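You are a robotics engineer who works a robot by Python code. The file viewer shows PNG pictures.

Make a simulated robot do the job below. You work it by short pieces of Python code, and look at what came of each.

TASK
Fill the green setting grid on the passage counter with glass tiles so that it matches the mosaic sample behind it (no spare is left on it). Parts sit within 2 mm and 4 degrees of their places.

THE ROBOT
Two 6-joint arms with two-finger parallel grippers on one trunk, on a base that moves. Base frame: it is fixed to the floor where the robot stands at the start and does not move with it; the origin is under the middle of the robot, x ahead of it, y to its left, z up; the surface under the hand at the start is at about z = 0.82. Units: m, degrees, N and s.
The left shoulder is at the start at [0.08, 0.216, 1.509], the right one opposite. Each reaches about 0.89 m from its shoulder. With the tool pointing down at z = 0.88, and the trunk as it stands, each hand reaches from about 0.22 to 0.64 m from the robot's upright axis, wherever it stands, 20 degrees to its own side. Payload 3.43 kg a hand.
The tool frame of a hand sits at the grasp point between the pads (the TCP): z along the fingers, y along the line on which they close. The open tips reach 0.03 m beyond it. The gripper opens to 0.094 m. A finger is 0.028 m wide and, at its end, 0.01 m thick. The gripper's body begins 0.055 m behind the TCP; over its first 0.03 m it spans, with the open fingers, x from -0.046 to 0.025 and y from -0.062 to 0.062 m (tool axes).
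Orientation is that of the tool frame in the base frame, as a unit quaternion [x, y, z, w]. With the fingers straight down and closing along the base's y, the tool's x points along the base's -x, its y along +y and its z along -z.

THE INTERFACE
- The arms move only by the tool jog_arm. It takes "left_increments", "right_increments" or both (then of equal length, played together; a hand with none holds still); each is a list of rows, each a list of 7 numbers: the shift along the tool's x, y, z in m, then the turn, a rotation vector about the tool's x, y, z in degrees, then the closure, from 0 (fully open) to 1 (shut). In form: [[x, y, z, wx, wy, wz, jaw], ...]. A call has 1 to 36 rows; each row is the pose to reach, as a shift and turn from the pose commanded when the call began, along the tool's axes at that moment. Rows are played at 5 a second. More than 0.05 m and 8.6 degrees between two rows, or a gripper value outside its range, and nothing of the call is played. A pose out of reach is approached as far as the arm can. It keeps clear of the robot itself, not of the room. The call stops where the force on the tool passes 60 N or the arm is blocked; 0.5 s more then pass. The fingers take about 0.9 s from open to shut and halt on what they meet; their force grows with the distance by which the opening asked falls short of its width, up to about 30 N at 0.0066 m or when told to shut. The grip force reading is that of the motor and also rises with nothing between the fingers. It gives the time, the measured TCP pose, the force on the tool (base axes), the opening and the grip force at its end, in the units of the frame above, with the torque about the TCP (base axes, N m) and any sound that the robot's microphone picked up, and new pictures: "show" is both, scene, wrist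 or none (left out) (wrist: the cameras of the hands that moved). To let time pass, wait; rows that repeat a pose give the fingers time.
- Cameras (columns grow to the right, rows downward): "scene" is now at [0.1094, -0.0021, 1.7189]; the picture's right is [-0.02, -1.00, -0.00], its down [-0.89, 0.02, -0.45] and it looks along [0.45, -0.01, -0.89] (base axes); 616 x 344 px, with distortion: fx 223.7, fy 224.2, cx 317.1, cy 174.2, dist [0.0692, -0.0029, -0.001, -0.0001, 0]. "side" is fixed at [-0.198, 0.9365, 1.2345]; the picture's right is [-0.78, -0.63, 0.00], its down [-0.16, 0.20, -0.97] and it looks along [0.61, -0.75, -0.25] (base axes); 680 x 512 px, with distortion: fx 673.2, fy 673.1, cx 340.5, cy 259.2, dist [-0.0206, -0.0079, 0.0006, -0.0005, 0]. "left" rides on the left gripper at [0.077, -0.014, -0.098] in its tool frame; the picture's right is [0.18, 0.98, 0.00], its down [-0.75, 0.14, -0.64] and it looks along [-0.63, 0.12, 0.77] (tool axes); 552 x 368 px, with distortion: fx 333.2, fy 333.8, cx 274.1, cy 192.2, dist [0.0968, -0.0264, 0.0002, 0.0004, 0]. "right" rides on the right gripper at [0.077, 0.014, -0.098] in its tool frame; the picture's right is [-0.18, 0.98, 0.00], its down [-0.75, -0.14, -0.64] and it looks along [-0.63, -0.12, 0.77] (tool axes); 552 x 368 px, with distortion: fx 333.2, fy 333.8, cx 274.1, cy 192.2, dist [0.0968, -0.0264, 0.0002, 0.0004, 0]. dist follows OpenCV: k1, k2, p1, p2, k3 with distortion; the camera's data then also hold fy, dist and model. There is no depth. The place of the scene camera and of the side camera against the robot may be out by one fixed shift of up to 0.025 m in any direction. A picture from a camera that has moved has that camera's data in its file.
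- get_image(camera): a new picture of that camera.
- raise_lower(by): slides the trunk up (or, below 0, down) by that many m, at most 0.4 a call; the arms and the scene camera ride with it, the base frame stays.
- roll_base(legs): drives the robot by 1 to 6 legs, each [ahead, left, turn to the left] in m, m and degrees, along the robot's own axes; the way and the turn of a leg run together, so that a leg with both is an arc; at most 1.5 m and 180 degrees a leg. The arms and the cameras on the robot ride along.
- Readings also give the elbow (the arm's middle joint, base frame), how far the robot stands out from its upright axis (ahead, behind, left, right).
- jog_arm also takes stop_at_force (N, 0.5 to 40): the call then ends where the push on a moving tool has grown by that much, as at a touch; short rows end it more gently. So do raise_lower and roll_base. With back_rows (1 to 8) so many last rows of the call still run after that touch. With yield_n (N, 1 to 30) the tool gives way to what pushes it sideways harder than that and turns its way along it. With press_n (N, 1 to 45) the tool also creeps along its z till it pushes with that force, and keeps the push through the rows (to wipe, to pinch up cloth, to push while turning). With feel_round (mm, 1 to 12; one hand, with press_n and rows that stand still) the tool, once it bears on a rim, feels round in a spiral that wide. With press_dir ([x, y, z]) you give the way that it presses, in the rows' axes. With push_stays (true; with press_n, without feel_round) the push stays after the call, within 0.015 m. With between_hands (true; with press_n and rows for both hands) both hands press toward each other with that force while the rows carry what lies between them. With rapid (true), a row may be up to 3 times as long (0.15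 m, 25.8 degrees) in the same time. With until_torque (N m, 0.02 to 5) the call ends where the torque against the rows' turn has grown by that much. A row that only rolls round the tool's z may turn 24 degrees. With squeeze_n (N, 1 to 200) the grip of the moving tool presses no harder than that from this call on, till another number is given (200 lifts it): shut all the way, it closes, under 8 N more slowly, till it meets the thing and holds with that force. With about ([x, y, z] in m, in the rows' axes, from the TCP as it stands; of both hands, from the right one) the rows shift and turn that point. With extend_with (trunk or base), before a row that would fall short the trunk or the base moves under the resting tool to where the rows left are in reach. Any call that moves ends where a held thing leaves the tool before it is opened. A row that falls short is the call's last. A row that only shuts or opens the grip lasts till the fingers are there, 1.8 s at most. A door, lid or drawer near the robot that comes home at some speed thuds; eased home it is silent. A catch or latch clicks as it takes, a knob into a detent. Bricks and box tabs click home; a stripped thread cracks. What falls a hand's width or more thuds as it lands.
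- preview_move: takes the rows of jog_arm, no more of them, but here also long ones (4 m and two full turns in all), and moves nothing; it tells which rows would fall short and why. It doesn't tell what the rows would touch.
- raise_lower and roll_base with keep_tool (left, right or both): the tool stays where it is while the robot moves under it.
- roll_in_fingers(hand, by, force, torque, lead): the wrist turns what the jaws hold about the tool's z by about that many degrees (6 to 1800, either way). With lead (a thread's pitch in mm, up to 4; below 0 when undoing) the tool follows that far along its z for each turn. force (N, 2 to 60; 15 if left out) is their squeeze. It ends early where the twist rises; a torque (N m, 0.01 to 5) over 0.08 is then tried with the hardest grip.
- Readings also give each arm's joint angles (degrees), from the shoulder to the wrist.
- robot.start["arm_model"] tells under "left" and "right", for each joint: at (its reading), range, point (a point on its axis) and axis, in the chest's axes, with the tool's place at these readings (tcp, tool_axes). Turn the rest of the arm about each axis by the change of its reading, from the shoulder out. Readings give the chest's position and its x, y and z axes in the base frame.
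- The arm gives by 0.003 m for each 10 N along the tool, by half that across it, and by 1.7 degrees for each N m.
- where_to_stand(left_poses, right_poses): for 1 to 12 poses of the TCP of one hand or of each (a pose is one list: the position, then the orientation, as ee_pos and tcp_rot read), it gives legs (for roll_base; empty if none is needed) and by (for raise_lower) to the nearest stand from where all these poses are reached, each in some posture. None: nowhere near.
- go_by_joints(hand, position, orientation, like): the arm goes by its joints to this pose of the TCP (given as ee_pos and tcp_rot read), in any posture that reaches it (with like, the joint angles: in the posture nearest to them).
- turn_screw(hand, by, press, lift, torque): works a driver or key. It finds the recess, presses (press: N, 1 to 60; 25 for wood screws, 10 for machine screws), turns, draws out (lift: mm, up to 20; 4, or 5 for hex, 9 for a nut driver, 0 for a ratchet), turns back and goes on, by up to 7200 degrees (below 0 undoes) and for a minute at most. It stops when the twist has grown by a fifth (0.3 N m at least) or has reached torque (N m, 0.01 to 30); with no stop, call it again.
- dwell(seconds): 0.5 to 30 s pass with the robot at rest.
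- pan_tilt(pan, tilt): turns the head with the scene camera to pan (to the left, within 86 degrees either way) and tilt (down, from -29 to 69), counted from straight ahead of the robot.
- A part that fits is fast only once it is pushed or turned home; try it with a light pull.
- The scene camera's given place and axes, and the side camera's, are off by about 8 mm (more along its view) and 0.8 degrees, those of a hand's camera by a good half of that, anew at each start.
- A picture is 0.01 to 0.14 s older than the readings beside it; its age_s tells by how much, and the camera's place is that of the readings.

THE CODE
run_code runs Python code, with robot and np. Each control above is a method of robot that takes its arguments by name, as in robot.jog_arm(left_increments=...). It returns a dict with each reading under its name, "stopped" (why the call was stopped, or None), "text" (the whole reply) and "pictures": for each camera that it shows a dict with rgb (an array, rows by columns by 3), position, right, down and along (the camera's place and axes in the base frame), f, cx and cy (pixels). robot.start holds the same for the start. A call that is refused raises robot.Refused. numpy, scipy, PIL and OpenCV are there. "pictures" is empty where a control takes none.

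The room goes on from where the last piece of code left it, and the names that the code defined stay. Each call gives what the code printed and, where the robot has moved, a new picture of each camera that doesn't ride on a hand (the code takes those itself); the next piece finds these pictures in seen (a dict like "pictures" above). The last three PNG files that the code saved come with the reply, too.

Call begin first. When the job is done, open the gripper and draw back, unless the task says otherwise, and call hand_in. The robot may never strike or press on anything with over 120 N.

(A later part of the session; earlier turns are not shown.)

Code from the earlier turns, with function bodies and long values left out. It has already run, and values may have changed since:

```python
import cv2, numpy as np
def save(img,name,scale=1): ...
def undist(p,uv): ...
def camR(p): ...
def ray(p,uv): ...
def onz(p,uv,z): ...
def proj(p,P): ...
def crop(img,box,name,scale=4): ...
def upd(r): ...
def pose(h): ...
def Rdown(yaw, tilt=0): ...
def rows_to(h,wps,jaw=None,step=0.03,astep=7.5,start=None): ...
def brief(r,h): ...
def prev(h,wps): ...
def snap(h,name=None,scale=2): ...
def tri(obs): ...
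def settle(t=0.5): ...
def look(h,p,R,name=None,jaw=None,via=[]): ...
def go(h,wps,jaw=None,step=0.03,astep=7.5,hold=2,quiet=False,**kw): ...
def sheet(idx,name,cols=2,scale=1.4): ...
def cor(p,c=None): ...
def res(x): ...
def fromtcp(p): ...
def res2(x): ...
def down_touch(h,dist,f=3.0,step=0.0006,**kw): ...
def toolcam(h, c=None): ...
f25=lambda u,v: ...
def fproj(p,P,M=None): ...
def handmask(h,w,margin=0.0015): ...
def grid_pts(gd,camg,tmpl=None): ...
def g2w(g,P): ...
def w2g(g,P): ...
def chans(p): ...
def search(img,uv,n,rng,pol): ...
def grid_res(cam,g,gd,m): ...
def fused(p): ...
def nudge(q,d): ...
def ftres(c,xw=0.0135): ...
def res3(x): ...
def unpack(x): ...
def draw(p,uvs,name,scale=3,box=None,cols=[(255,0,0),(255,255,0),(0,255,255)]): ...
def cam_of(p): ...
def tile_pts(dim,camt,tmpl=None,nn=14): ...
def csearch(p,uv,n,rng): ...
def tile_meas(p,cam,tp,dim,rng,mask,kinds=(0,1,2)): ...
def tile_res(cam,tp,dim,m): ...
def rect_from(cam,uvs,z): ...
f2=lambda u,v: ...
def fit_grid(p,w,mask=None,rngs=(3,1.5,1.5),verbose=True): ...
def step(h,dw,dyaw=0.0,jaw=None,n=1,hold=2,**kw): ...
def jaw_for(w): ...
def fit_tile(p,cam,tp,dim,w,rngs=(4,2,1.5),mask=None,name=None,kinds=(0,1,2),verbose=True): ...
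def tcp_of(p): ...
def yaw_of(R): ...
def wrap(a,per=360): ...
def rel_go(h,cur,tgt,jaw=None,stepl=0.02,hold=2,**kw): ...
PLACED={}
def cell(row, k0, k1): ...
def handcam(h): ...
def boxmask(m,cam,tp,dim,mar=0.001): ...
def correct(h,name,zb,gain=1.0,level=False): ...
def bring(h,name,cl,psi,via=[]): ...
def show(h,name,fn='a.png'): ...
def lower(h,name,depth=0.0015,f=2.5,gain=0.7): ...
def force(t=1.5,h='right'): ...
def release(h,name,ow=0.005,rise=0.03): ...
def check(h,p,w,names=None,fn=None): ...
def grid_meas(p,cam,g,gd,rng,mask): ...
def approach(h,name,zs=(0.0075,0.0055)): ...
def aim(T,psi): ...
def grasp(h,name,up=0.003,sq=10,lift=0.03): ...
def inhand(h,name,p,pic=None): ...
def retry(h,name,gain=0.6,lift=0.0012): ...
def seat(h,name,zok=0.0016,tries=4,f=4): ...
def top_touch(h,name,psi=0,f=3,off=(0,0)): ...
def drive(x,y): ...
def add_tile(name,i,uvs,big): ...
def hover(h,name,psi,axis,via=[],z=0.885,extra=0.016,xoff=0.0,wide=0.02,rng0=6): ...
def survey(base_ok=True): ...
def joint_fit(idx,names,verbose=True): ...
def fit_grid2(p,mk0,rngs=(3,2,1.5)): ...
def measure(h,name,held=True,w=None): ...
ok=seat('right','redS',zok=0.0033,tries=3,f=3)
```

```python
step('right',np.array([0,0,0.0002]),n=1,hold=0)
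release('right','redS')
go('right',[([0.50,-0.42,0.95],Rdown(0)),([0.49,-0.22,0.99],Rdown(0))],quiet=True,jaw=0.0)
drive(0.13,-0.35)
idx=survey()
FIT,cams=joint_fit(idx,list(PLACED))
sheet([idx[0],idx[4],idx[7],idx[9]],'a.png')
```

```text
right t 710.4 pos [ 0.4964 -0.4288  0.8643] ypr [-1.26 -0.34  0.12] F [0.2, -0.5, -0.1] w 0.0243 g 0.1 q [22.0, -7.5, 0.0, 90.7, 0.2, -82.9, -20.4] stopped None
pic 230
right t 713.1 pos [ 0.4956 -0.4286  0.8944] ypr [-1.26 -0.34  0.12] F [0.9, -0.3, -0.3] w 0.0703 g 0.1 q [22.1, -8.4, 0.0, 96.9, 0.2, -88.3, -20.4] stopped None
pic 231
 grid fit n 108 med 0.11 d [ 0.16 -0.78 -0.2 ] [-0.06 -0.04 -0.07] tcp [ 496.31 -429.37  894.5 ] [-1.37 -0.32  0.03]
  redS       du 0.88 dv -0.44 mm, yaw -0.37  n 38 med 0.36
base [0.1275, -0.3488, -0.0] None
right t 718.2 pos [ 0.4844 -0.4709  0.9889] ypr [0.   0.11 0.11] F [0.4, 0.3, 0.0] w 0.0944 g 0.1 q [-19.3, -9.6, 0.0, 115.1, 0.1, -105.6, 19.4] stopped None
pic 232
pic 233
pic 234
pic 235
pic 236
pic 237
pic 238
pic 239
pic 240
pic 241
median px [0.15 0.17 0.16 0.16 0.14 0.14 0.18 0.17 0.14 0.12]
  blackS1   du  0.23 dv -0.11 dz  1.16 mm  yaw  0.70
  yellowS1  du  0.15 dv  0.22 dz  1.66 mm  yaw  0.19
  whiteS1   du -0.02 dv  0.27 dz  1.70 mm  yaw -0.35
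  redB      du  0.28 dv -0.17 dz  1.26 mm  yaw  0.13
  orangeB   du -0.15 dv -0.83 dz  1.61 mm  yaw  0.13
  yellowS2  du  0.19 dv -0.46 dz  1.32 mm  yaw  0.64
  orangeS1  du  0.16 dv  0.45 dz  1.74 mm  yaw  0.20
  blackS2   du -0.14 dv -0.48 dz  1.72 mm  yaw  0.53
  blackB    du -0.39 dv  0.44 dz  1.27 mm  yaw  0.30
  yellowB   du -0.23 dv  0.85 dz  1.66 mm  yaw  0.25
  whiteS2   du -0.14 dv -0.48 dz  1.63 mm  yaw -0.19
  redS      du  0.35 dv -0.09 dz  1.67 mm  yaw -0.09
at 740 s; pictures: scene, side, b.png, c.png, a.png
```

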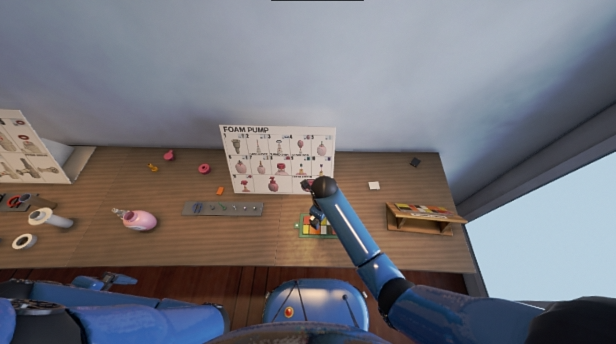

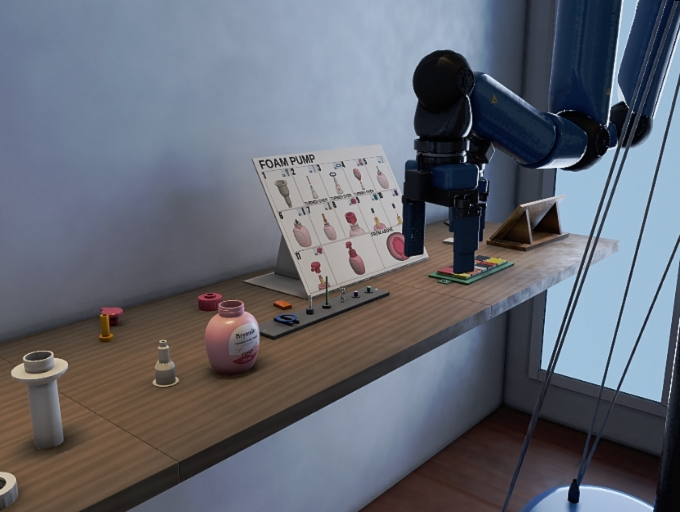

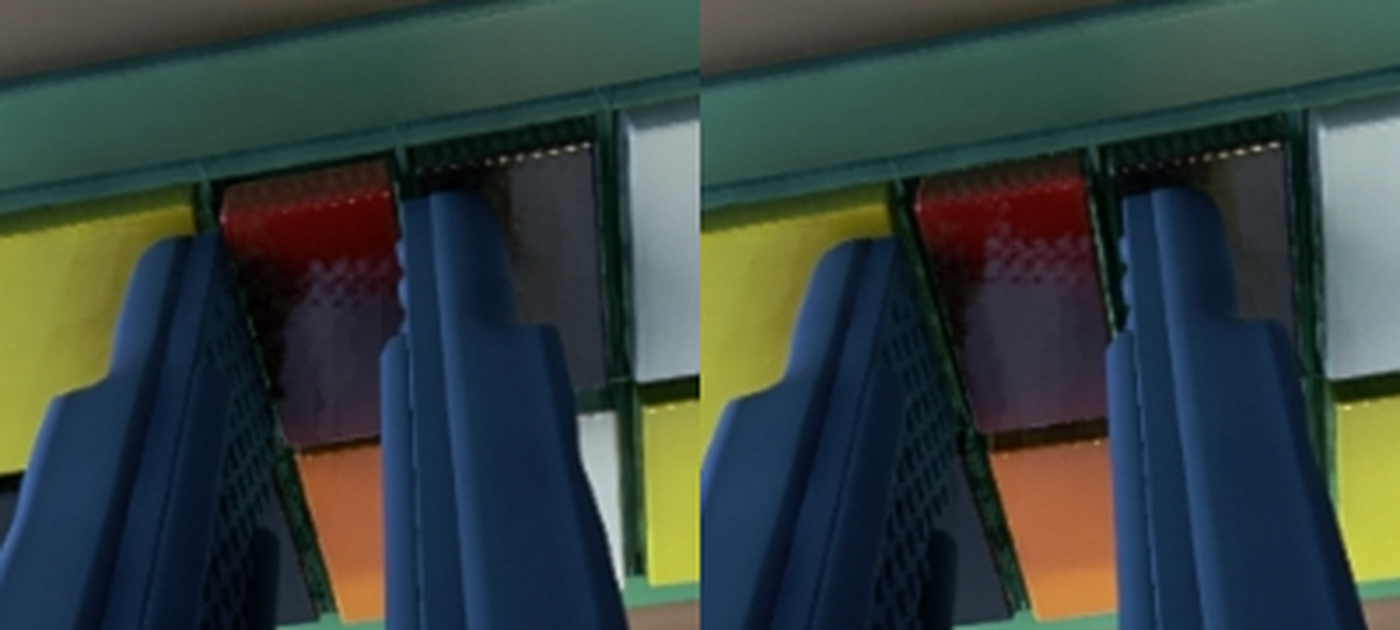

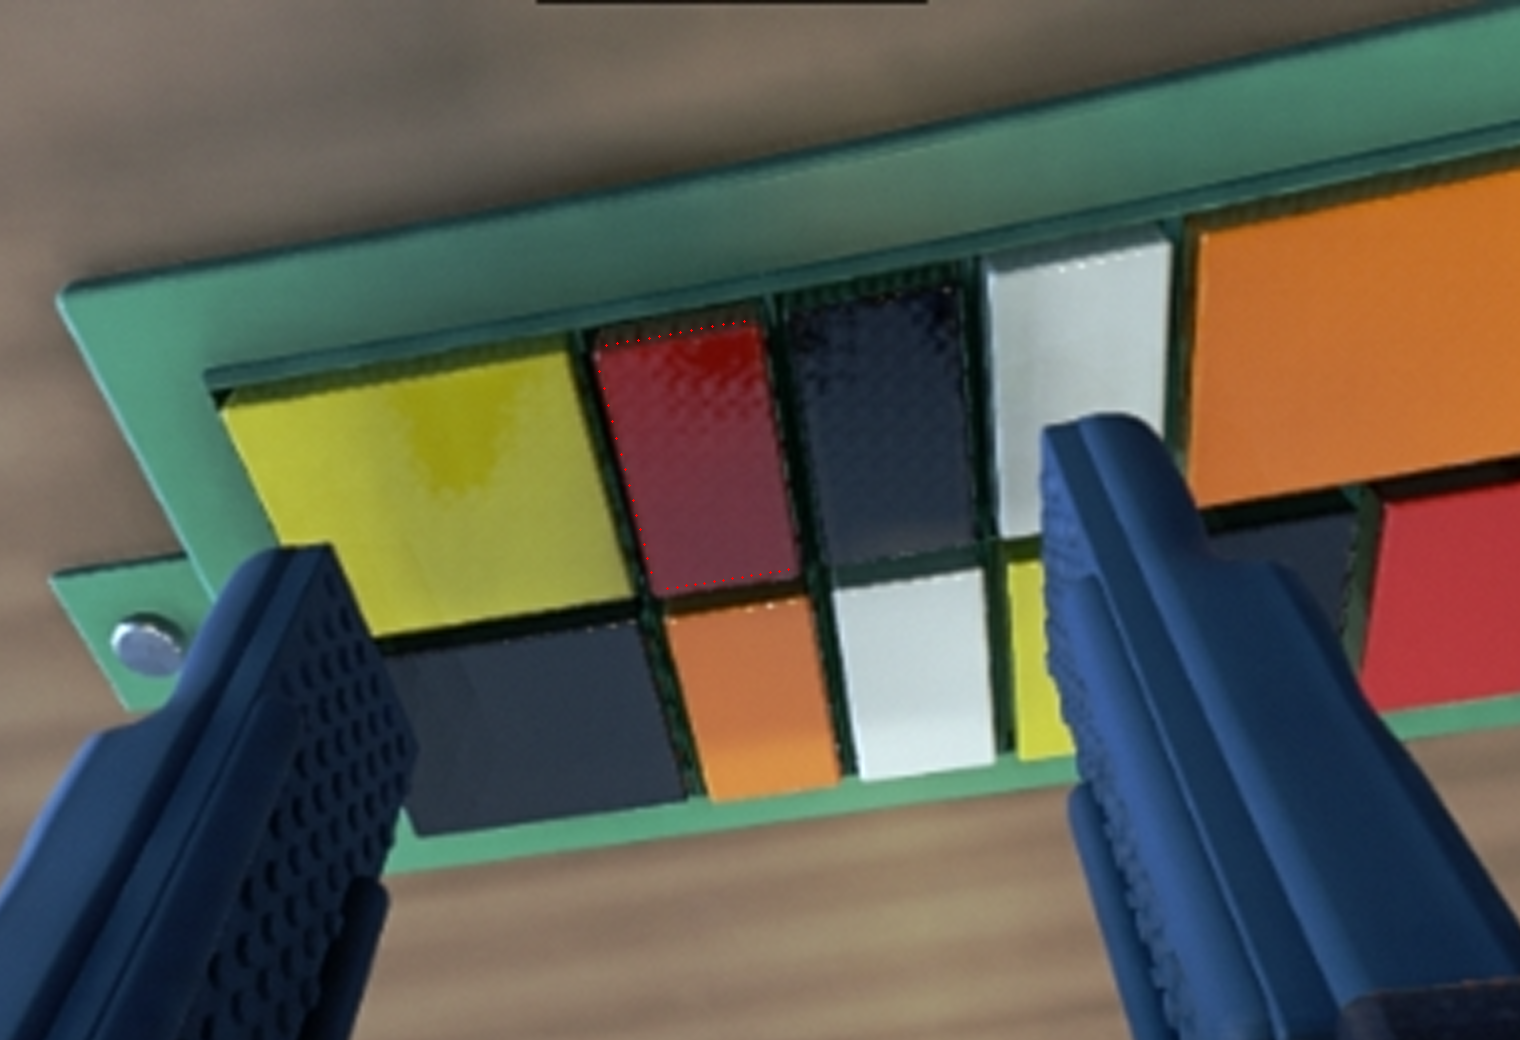

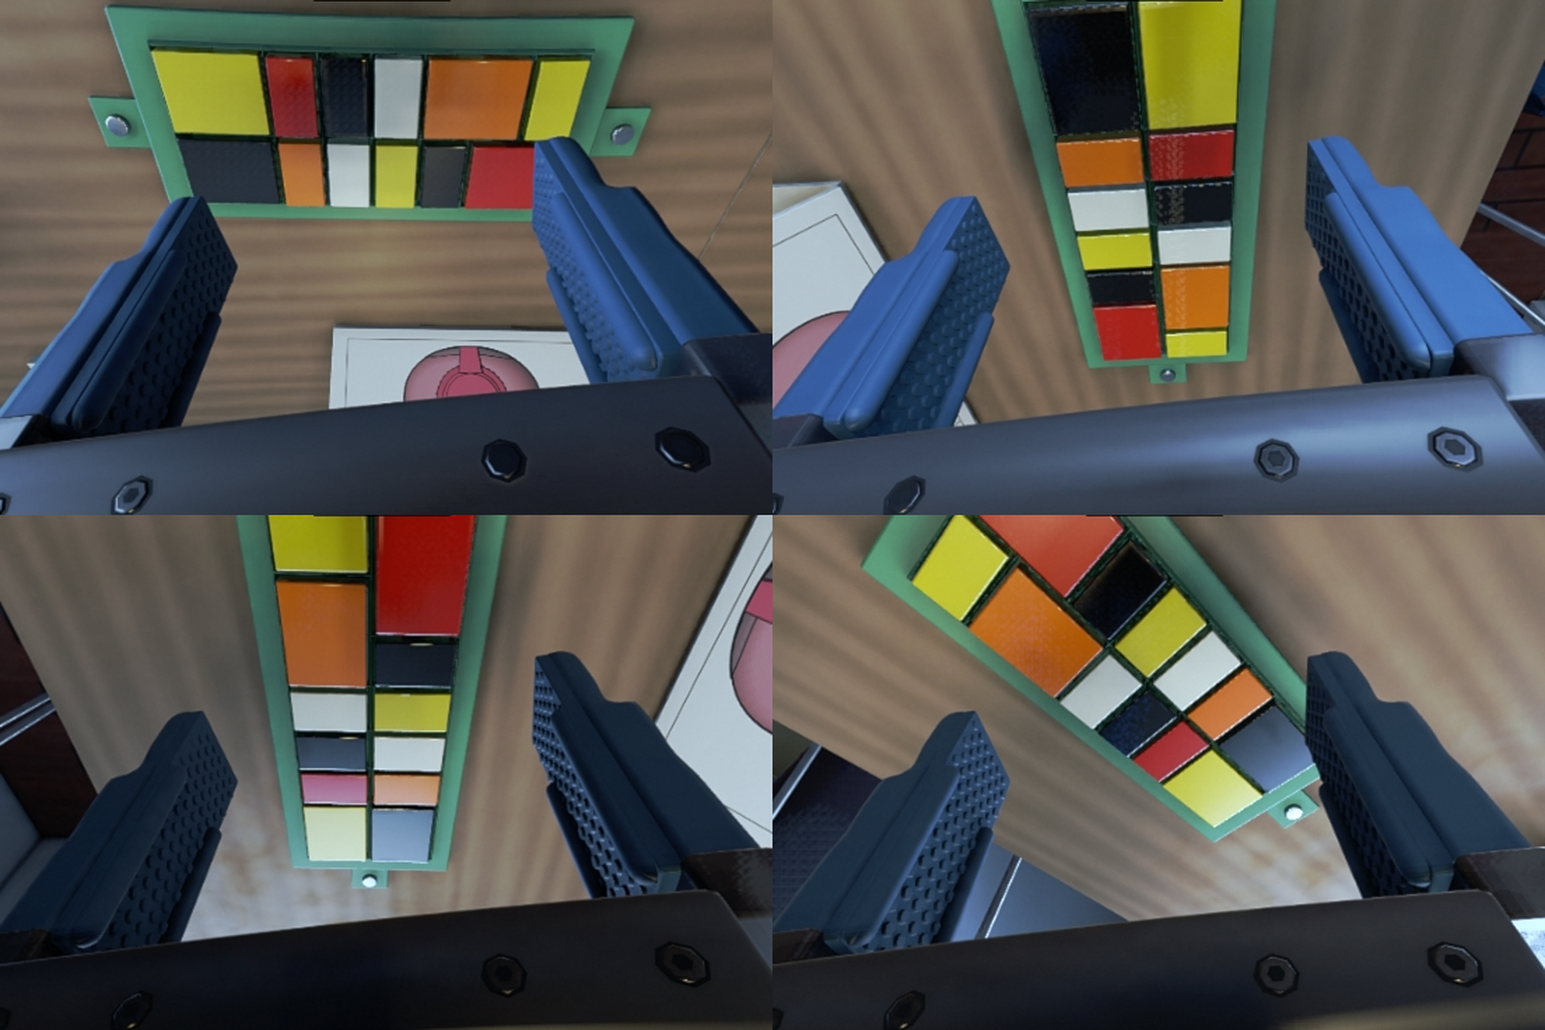

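```python
r = go('right',[([0.51,-0.40,0.99],Rdown(-90)),([0.45,-0.50,1.02],Rdown(0))],jaw=0.0)
r = robot.dwell(seconds=0.5)
print(r['text'])
from PIL import Image
for cam in ['scene','right']:
    p = robot.get_image(camera=cam)
    pic = p['pictures'][cam]
    im = Image.fromarray(np.asarray(pic['rgb']).astype('uint8'))
    im = im.resize((im.width*2, im.height*2), Image.LANCZOS)
    im.save(f'final_{cam}.png')
```

```text
right t 744.2 pos [ 0.4482 -0.5015  1.0219] ypr [ 0.11 -0.23  0.11] F [0.5, -0.3, -0.3] w 0.0944 g 0.1 q [-14.9, -15.8, 0.0, 126.1, 0.1, -110.1, 14.9] stopped None
time: 744.7
left_ee_pos: [0.2689, 0.171, 1.027]
left_tcp_rot: [-0.575, 0.818, 0.0, -0.002]
left_force: [0.7, 0.2, -0.4]
left_mean force: [-0.29, -0.15, -0.14]
left_torque: [-0.01, 0.0, 0.01]
left_width: 0.0942
left_gripper_force: 0.1
left_joint angles: [78.7, -5.1, 0.0, 117.8, -0.1, -112.9, -8.5]
left_elbow: [0.2106, -0.1308, 1.1474]
right_ee_pos: [0.4484, -0.5014, 1.0218]
right_tcp_rot: [0.0, 1.0, 0.001, 0.001]
right_force: [1.3, 0.3, 0.5]
right_mean force: [0.2, -0.16, 0.03]
right_torque: [0.01, -0.01, -0.01]
right_width: 0.0944
right_gripper_force: 0.0
right_joint angles: [-14.9, -15.8, 0.0, 126.0, 0.1, -110.1, 15.1]
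right_elbow: [0.1496, -0.581, 1.1534]
trunk travel left (down, up): [-0.84, 0.0]
robot x, y, heading: [0.1275, -0.3484, -0.0]
stands out: [0.366, 0.342, 0.57, 0.352]
chest position: [0.1291, -0.3506, 1.5083]
chest axes: [[1.0, 0.0008, 0.0], [-0.0008, 1.0, 0.0], [0.0, 0.0, 1.0]]
head pan, tilt: [0.1, 60.1]
at 745 s; pictures: scene, side, final_scene.png, final_right.png
```

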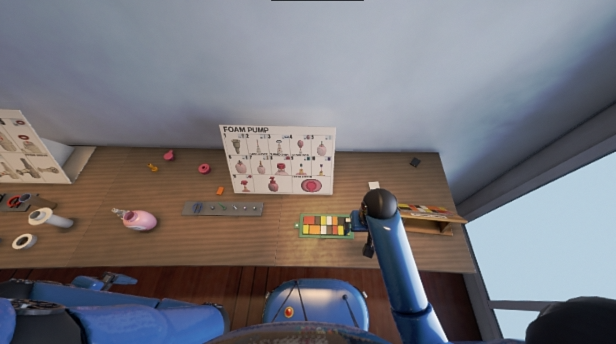

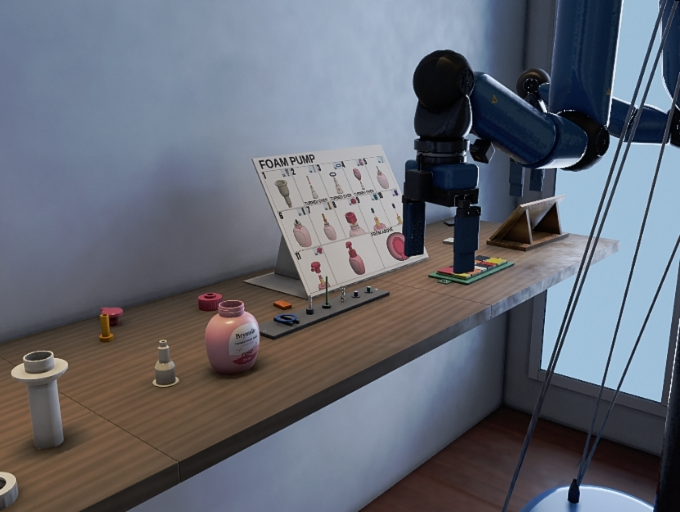

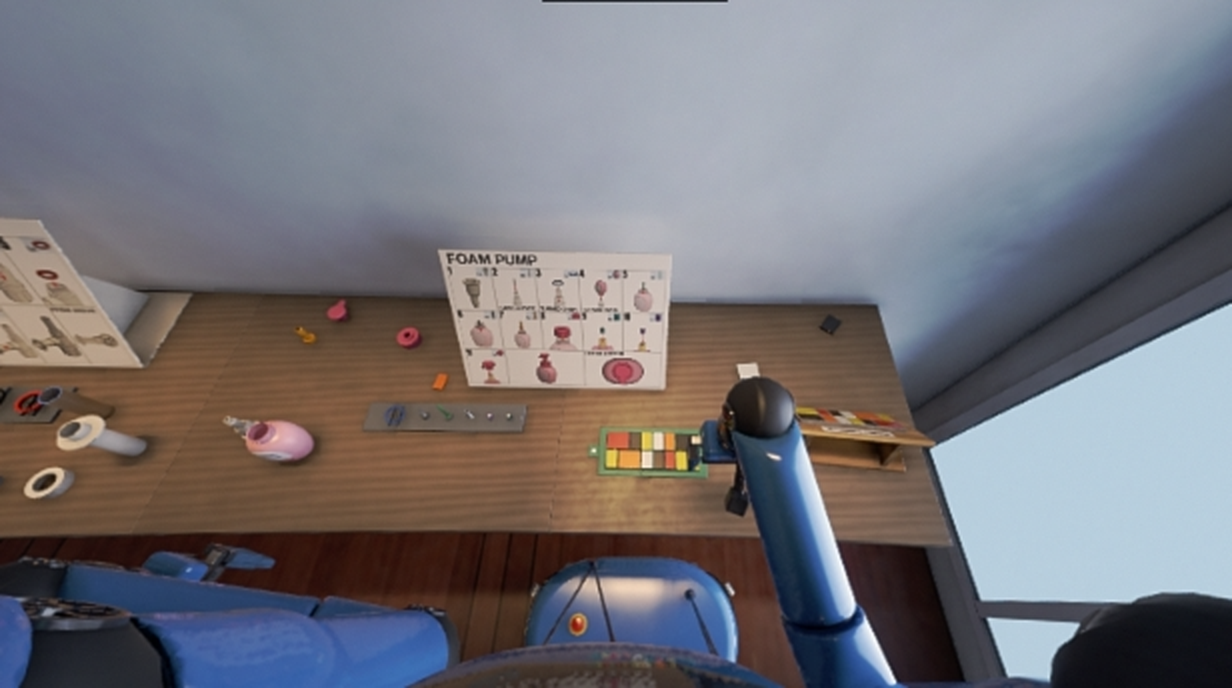

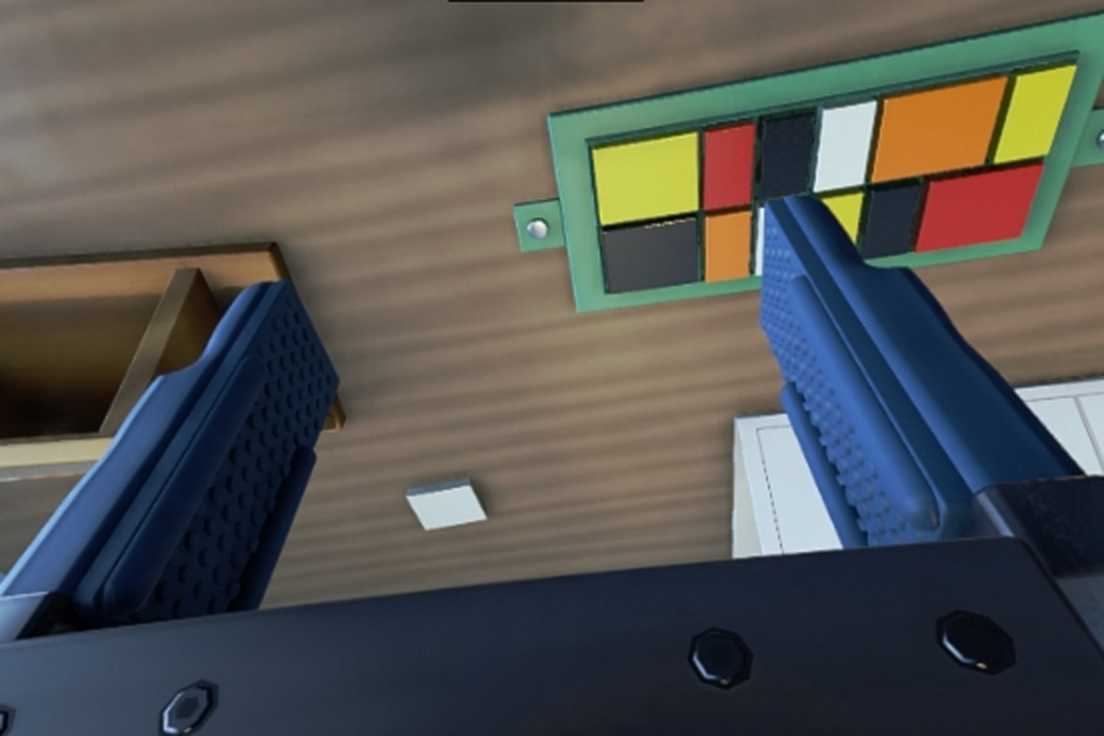

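Request:
hand_in()

```text
Handed in.
```

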